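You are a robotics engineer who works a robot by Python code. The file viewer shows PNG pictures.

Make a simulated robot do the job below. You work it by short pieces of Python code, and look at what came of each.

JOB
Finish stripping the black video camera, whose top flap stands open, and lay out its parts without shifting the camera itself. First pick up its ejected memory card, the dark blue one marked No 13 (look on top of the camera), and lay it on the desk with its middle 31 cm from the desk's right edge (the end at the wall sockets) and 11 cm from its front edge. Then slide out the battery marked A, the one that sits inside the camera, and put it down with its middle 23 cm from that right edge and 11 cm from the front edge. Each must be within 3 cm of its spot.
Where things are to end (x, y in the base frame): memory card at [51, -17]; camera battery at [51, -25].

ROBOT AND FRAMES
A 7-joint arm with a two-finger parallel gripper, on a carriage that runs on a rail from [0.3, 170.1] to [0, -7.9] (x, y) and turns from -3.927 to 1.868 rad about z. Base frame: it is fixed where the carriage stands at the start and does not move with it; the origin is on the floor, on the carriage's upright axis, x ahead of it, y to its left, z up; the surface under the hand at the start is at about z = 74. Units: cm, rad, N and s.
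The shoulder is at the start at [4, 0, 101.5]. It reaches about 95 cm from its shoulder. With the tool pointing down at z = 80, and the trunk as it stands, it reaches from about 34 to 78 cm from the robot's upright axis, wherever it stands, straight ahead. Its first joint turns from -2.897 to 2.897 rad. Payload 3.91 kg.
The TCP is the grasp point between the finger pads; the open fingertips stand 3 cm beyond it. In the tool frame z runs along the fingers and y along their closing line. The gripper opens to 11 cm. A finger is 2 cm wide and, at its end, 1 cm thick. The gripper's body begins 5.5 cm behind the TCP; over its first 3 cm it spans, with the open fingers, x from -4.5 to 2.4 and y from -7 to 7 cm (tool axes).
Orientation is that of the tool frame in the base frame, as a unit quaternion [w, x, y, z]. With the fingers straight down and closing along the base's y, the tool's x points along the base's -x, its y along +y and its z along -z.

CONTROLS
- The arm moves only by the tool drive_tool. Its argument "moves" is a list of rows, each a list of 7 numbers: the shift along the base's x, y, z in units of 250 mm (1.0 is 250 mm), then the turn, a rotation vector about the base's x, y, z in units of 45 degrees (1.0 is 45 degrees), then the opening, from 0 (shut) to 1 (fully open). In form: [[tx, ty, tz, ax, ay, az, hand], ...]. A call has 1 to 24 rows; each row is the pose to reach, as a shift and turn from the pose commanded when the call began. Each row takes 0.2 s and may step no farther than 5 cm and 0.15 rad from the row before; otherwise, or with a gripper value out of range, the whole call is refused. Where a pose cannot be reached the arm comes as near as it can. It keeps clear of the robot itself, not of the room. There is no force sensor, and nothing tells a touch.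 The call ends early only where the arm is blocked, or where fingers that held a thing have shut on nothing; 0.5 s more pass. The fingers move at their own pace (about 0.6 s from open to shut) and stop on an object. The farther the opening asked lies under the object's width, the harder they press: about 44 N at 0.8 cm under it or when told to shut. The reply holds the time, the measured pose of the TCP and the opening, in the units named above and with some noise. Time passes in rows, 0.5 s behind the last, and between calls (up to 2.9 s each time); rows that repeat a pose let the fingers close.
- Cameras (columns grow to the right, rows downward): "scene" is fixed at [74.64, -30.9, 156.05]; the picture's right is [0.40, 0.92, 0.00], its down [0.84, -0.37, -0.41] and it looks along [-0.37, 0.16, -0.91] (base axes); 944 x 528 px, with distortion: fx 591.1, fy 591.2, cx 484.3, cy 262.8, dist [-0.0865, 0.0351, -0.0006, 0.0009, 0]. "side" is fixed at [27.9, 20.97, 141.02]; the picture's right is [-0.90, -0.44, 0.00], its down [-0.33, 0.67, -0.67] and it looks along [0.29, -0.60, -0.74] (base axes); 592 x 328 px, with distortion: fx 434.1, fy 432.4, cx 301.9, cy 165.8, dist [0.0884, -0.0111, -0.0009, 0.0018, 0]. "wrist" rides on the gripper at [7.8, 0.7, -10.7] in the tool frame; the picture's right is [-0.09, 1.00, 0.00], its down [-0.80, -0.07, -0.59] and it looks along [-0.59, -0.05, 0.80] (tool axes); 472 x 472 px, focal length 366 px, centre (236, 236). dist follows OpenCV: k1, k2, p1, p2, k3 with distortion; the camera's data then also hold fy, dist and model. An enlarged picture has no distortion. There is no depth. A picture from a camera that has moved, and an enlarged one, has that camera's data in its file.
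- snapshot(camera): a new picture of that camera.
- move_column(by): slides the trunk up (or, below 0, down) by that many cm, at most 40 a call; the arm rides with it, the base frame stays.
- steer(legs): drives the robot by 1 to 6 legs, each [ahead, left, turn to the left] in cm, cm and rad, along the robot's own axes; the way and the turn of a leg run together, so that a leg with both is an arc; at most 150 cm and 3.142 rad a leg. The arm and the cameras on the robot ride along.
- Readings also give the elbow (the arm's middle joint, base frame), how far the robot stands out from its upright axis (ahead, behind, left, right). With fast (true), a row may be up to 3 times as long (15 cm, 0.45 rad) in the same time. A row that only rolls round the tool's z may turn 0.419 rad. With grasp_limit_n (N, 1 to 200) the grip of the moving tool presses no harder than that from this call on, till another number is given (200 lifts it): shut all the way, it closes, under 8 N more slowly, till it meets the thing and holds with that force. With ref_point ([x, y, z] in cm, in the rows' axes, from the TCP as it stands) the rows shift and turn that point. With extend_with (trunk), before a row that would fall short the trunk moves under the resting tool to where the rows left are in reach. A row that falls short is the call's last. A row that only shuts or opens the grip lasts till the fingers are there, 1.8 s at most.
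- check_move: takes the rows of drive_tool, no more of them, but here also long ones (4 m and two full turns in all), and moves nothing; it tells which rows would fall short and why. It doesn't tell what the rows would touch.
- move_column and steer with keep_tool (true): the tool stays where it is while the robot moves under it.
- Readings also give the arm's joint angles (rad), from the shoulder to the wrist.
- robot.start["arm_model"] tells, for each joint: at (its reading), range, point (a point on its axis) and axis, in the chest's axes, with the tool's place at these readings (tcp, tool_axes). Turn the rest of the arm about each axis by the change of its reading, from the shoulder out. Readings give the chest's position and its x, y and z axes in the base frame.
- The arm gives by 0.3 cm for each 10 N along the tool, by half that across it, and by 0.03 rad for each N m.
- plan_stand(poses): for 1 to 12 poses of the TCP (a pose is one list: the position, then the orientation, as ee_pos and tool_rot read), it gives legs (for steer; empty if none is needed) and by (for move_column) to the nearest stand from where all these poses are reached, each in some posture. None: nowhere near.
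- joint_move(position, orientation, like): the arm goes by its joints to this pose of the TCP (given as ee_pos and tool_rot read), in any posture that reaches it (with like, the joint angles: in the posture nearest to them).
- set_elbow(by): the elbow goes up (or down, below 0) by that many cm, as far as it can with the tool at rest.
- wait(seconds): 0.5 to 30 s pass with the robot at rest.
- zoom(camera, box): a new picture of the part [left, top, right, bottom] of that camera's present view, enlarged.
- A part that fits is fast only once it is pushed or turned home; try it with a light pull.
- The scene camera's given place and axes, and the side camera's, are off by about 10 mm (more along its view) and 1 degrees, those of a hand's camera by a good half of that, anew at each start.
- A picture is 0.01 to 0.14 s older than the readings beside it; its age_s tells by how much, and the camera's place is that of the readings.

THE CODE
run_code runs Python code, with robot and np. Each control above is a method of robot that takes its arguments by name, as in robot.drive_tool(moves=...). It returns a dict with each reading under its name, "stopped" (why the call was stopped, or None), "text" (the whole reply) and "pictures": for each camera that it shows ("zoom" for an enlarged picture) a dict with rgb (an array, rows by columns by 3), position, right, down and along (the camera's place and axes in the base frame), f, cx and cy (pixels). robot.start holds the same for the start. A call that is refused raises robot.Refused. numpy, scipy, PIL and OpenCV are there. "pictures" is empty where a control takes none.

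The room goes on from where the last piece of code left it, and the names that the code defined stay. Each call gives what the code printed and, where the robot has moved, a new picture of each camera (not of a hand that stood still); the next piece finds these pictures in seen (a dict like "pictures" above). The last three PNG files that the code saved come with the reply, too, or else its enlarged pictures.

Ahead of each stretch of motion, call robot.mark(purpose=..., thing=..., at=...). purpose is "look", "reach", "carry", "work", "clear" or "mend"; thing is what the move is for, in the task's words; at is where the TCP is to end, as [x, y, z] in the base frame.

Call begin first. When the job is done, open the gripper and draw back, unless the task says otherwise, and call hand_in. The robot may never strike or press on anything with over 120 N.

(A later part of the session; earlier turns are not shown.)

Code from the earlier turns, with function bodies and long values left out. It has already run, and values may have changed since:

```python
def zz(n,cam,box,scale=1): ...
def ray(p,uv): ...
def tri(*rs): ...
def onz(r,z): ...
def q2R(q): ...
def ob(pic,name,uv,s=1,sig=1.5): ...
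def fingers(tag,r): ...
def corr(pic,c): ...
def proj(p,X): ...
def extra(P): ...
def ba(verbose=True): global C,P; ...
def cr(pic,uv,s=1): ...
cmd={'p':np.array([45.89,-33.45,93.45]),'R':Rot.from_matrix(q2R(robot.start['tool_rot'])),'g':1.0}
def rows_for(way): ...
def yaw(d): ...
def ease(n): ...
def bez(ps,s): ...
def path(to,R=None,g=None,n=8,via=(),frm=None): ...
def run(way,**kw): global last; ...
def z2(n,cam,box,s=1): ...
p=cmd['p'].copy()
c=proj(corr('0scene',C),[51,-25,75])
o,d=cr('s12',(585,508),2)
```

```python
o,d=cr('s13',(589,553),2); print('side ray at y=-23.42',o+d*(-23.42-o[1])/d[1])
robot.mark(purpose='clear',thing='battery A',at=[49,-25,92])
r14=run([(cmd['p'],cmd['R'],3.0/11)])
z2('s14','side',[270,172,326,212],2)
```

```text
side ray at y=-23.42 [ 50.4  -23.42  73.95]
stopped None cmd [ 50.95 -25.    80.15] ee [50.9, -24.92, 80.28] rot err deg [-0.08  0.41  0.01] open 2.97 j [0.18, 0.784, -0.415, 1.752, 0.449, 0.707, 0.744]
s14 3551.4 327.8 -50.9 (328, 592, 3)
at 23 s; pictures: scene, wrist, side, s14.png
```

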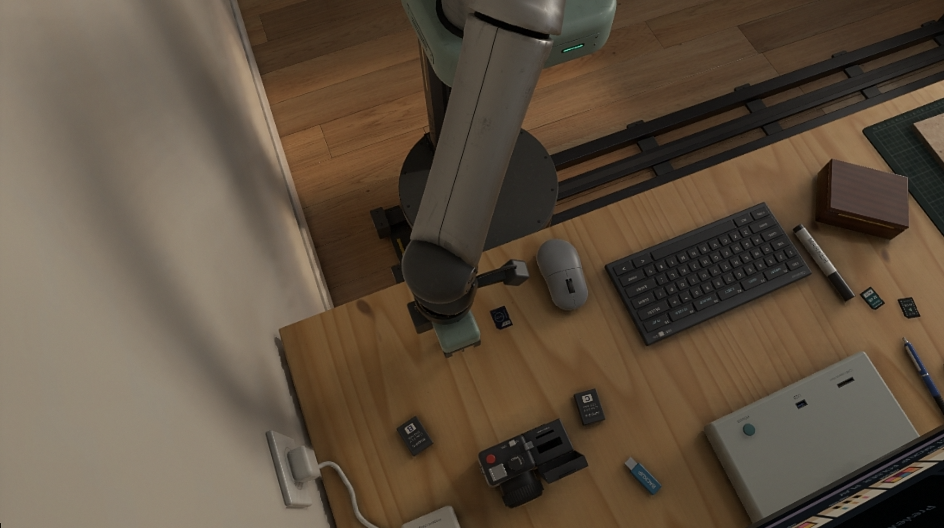

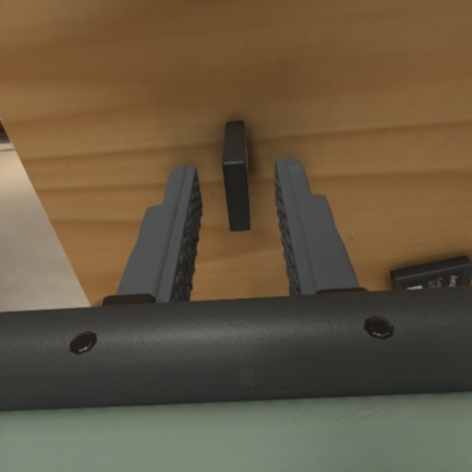

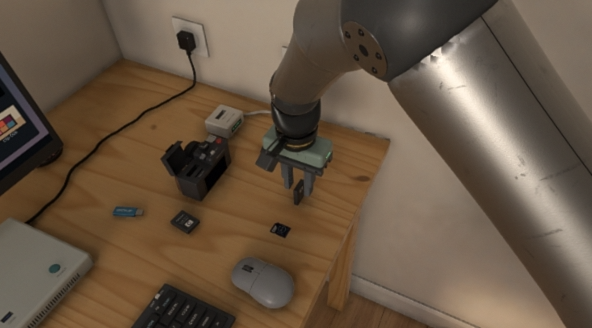

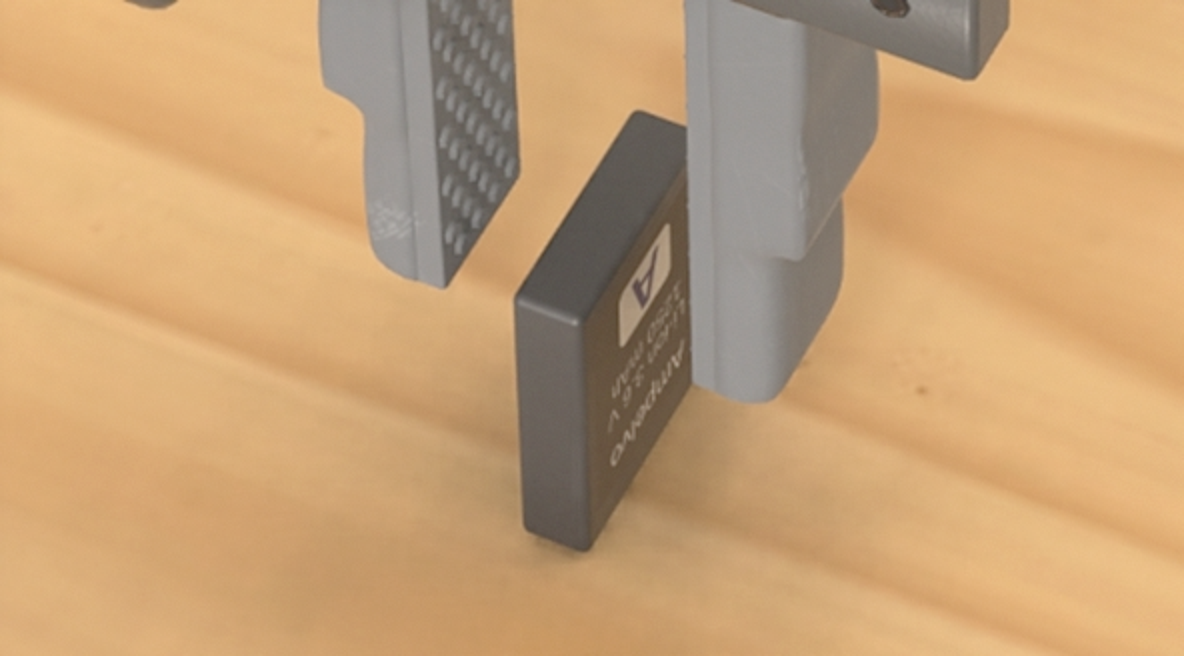

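```python
robot.mark(purpose='clear',thing='battery A',at=[47,-25,94])
r15=run(path([47,-25,94],g=1.0,n=7,via=[[50.95,-25,88]]))
z2('f1','scene',[425,290,525,360])
z2('f2','scene',[510,405,595,480])
z2('f3','side',[260,170,330,245],2)
```

```text
stopped None cmd [ 47. -25.  94.] ee [46.98, -24.94, 93.93] rot err deg [0.   0.32 0.18] open 11.01 j [0.106, 0.49, -0.536, 1.82, 0.304, 0.918, 0.801]
f1 4397.6 541.3 -202.8 (523, 944, 3)
f2 3994.7 5.6 -966.1 (523, 944, 3)
f3 1895.6 326.0 -18.4 (328, 592, 3)
at 25 s; pictures: scene, wrist, side, f1.png, f2.png, f3.png
```

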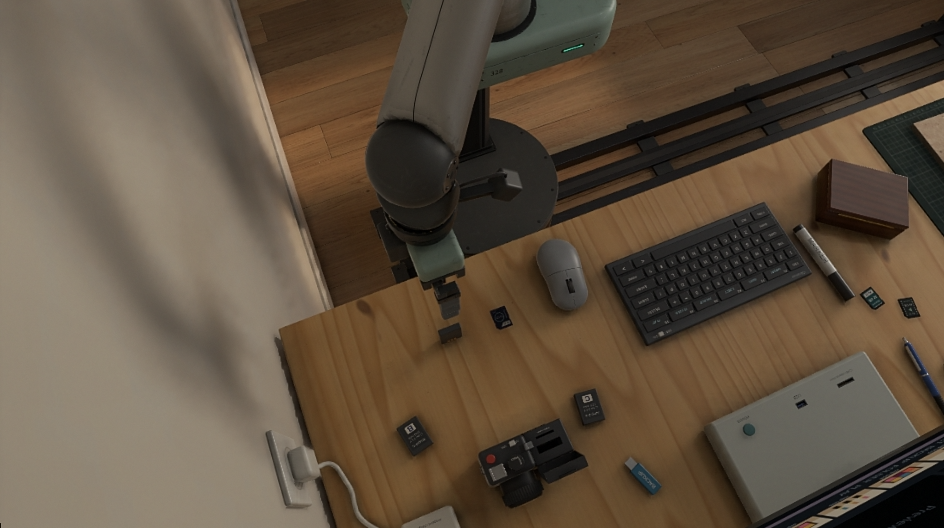

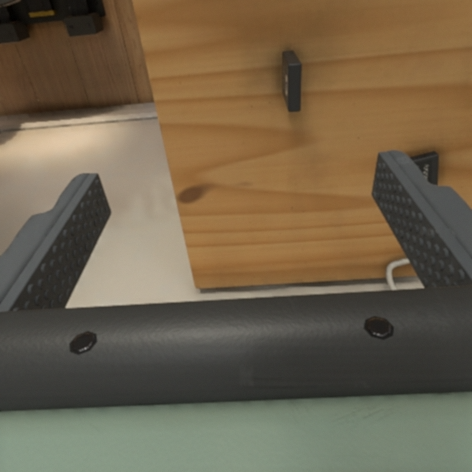

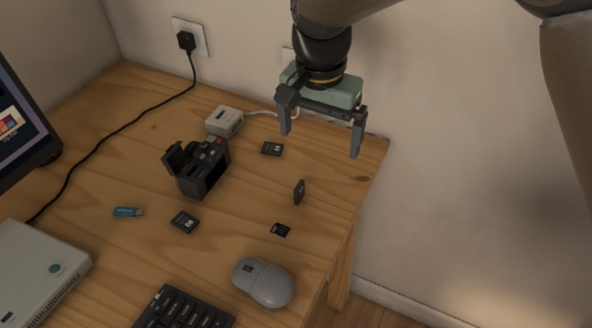

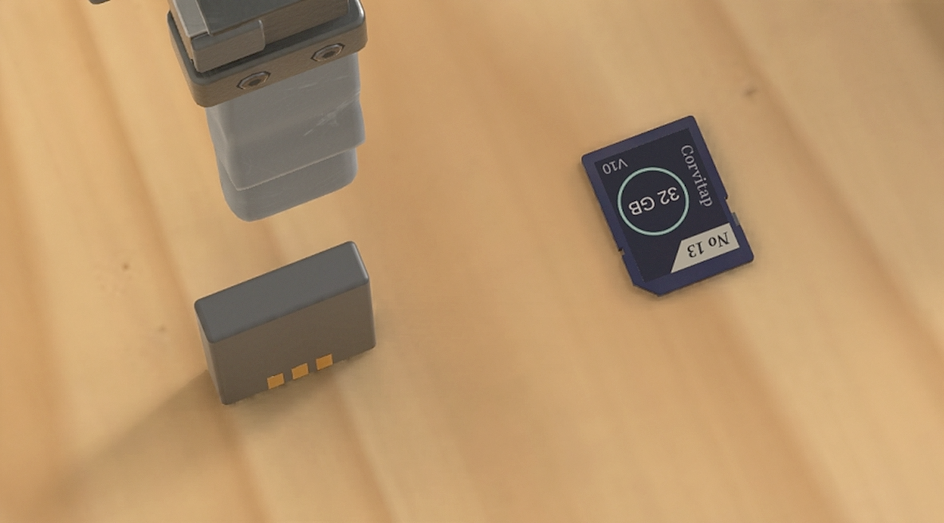

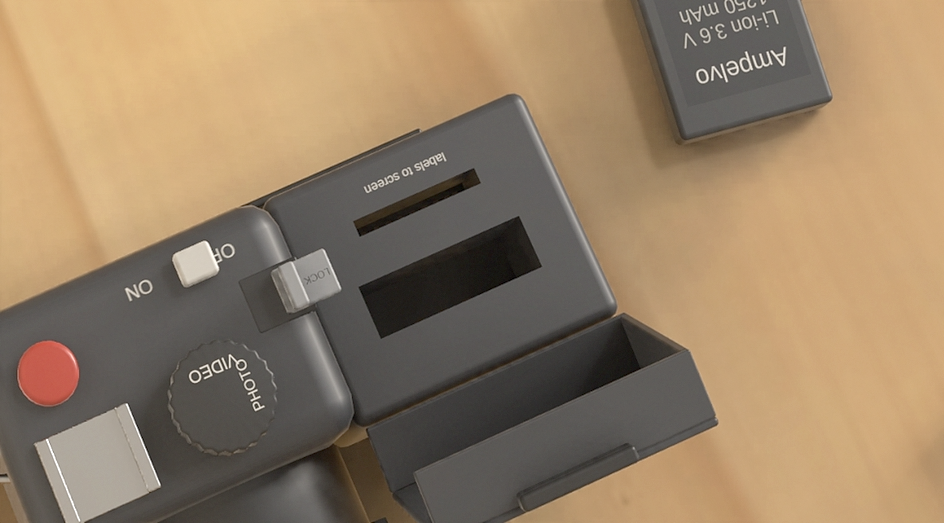

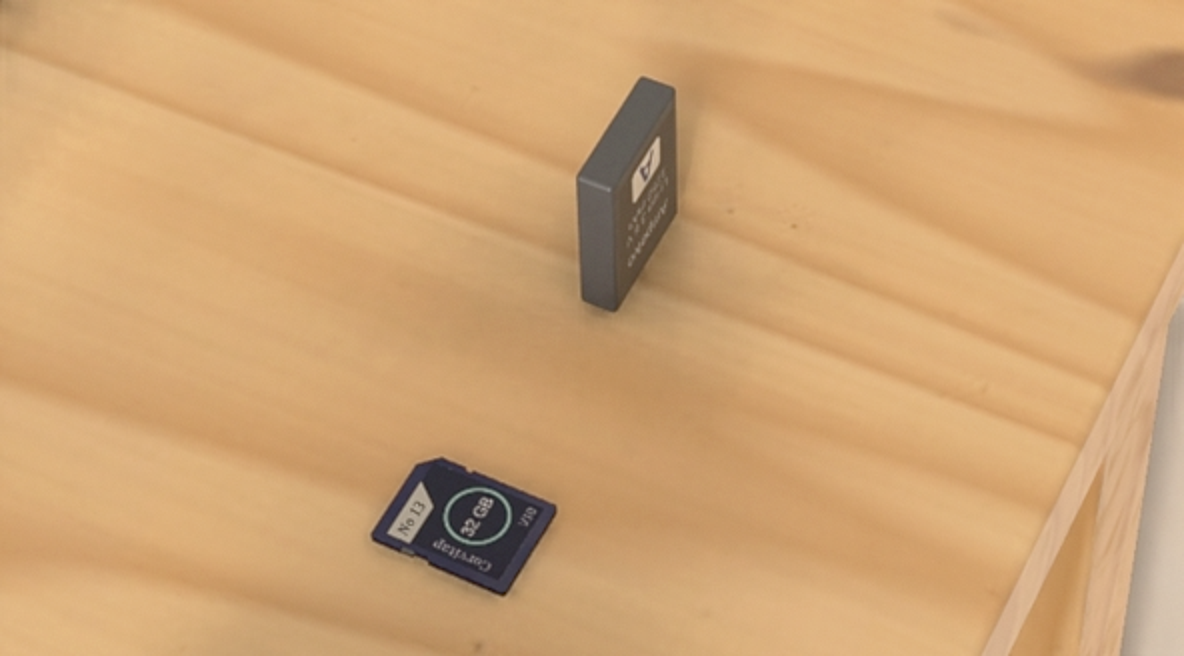

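```python
for n,a,b in (('card',(667,206),(464,522)),('battery',(282,291),(627,133))):
    X,e=tri(cr('f1',a),cr('f3',b,2)); print(n,X,e,'from front, right edge',(X-P['corner'])[:2])
print('camera shift',onz(cr('f2',(541,266)),79.25)-onz(cr('a2',(545,271)),79.25))
```

```text
card [ 50.88 -17.07  74.1 ] [0.0, 0.0] from front, right edge [11.03 30.72]
battery [ 50.84 -24.93  78.26] [0.01, 0.01] from front, right edge [10.98 22.86]
camera shift [-0.11 -0.03  0.  ]
at 25 s; pictures: none, as the robot has not moved
```

Request:
hand_in()

```text
Handed in.
```

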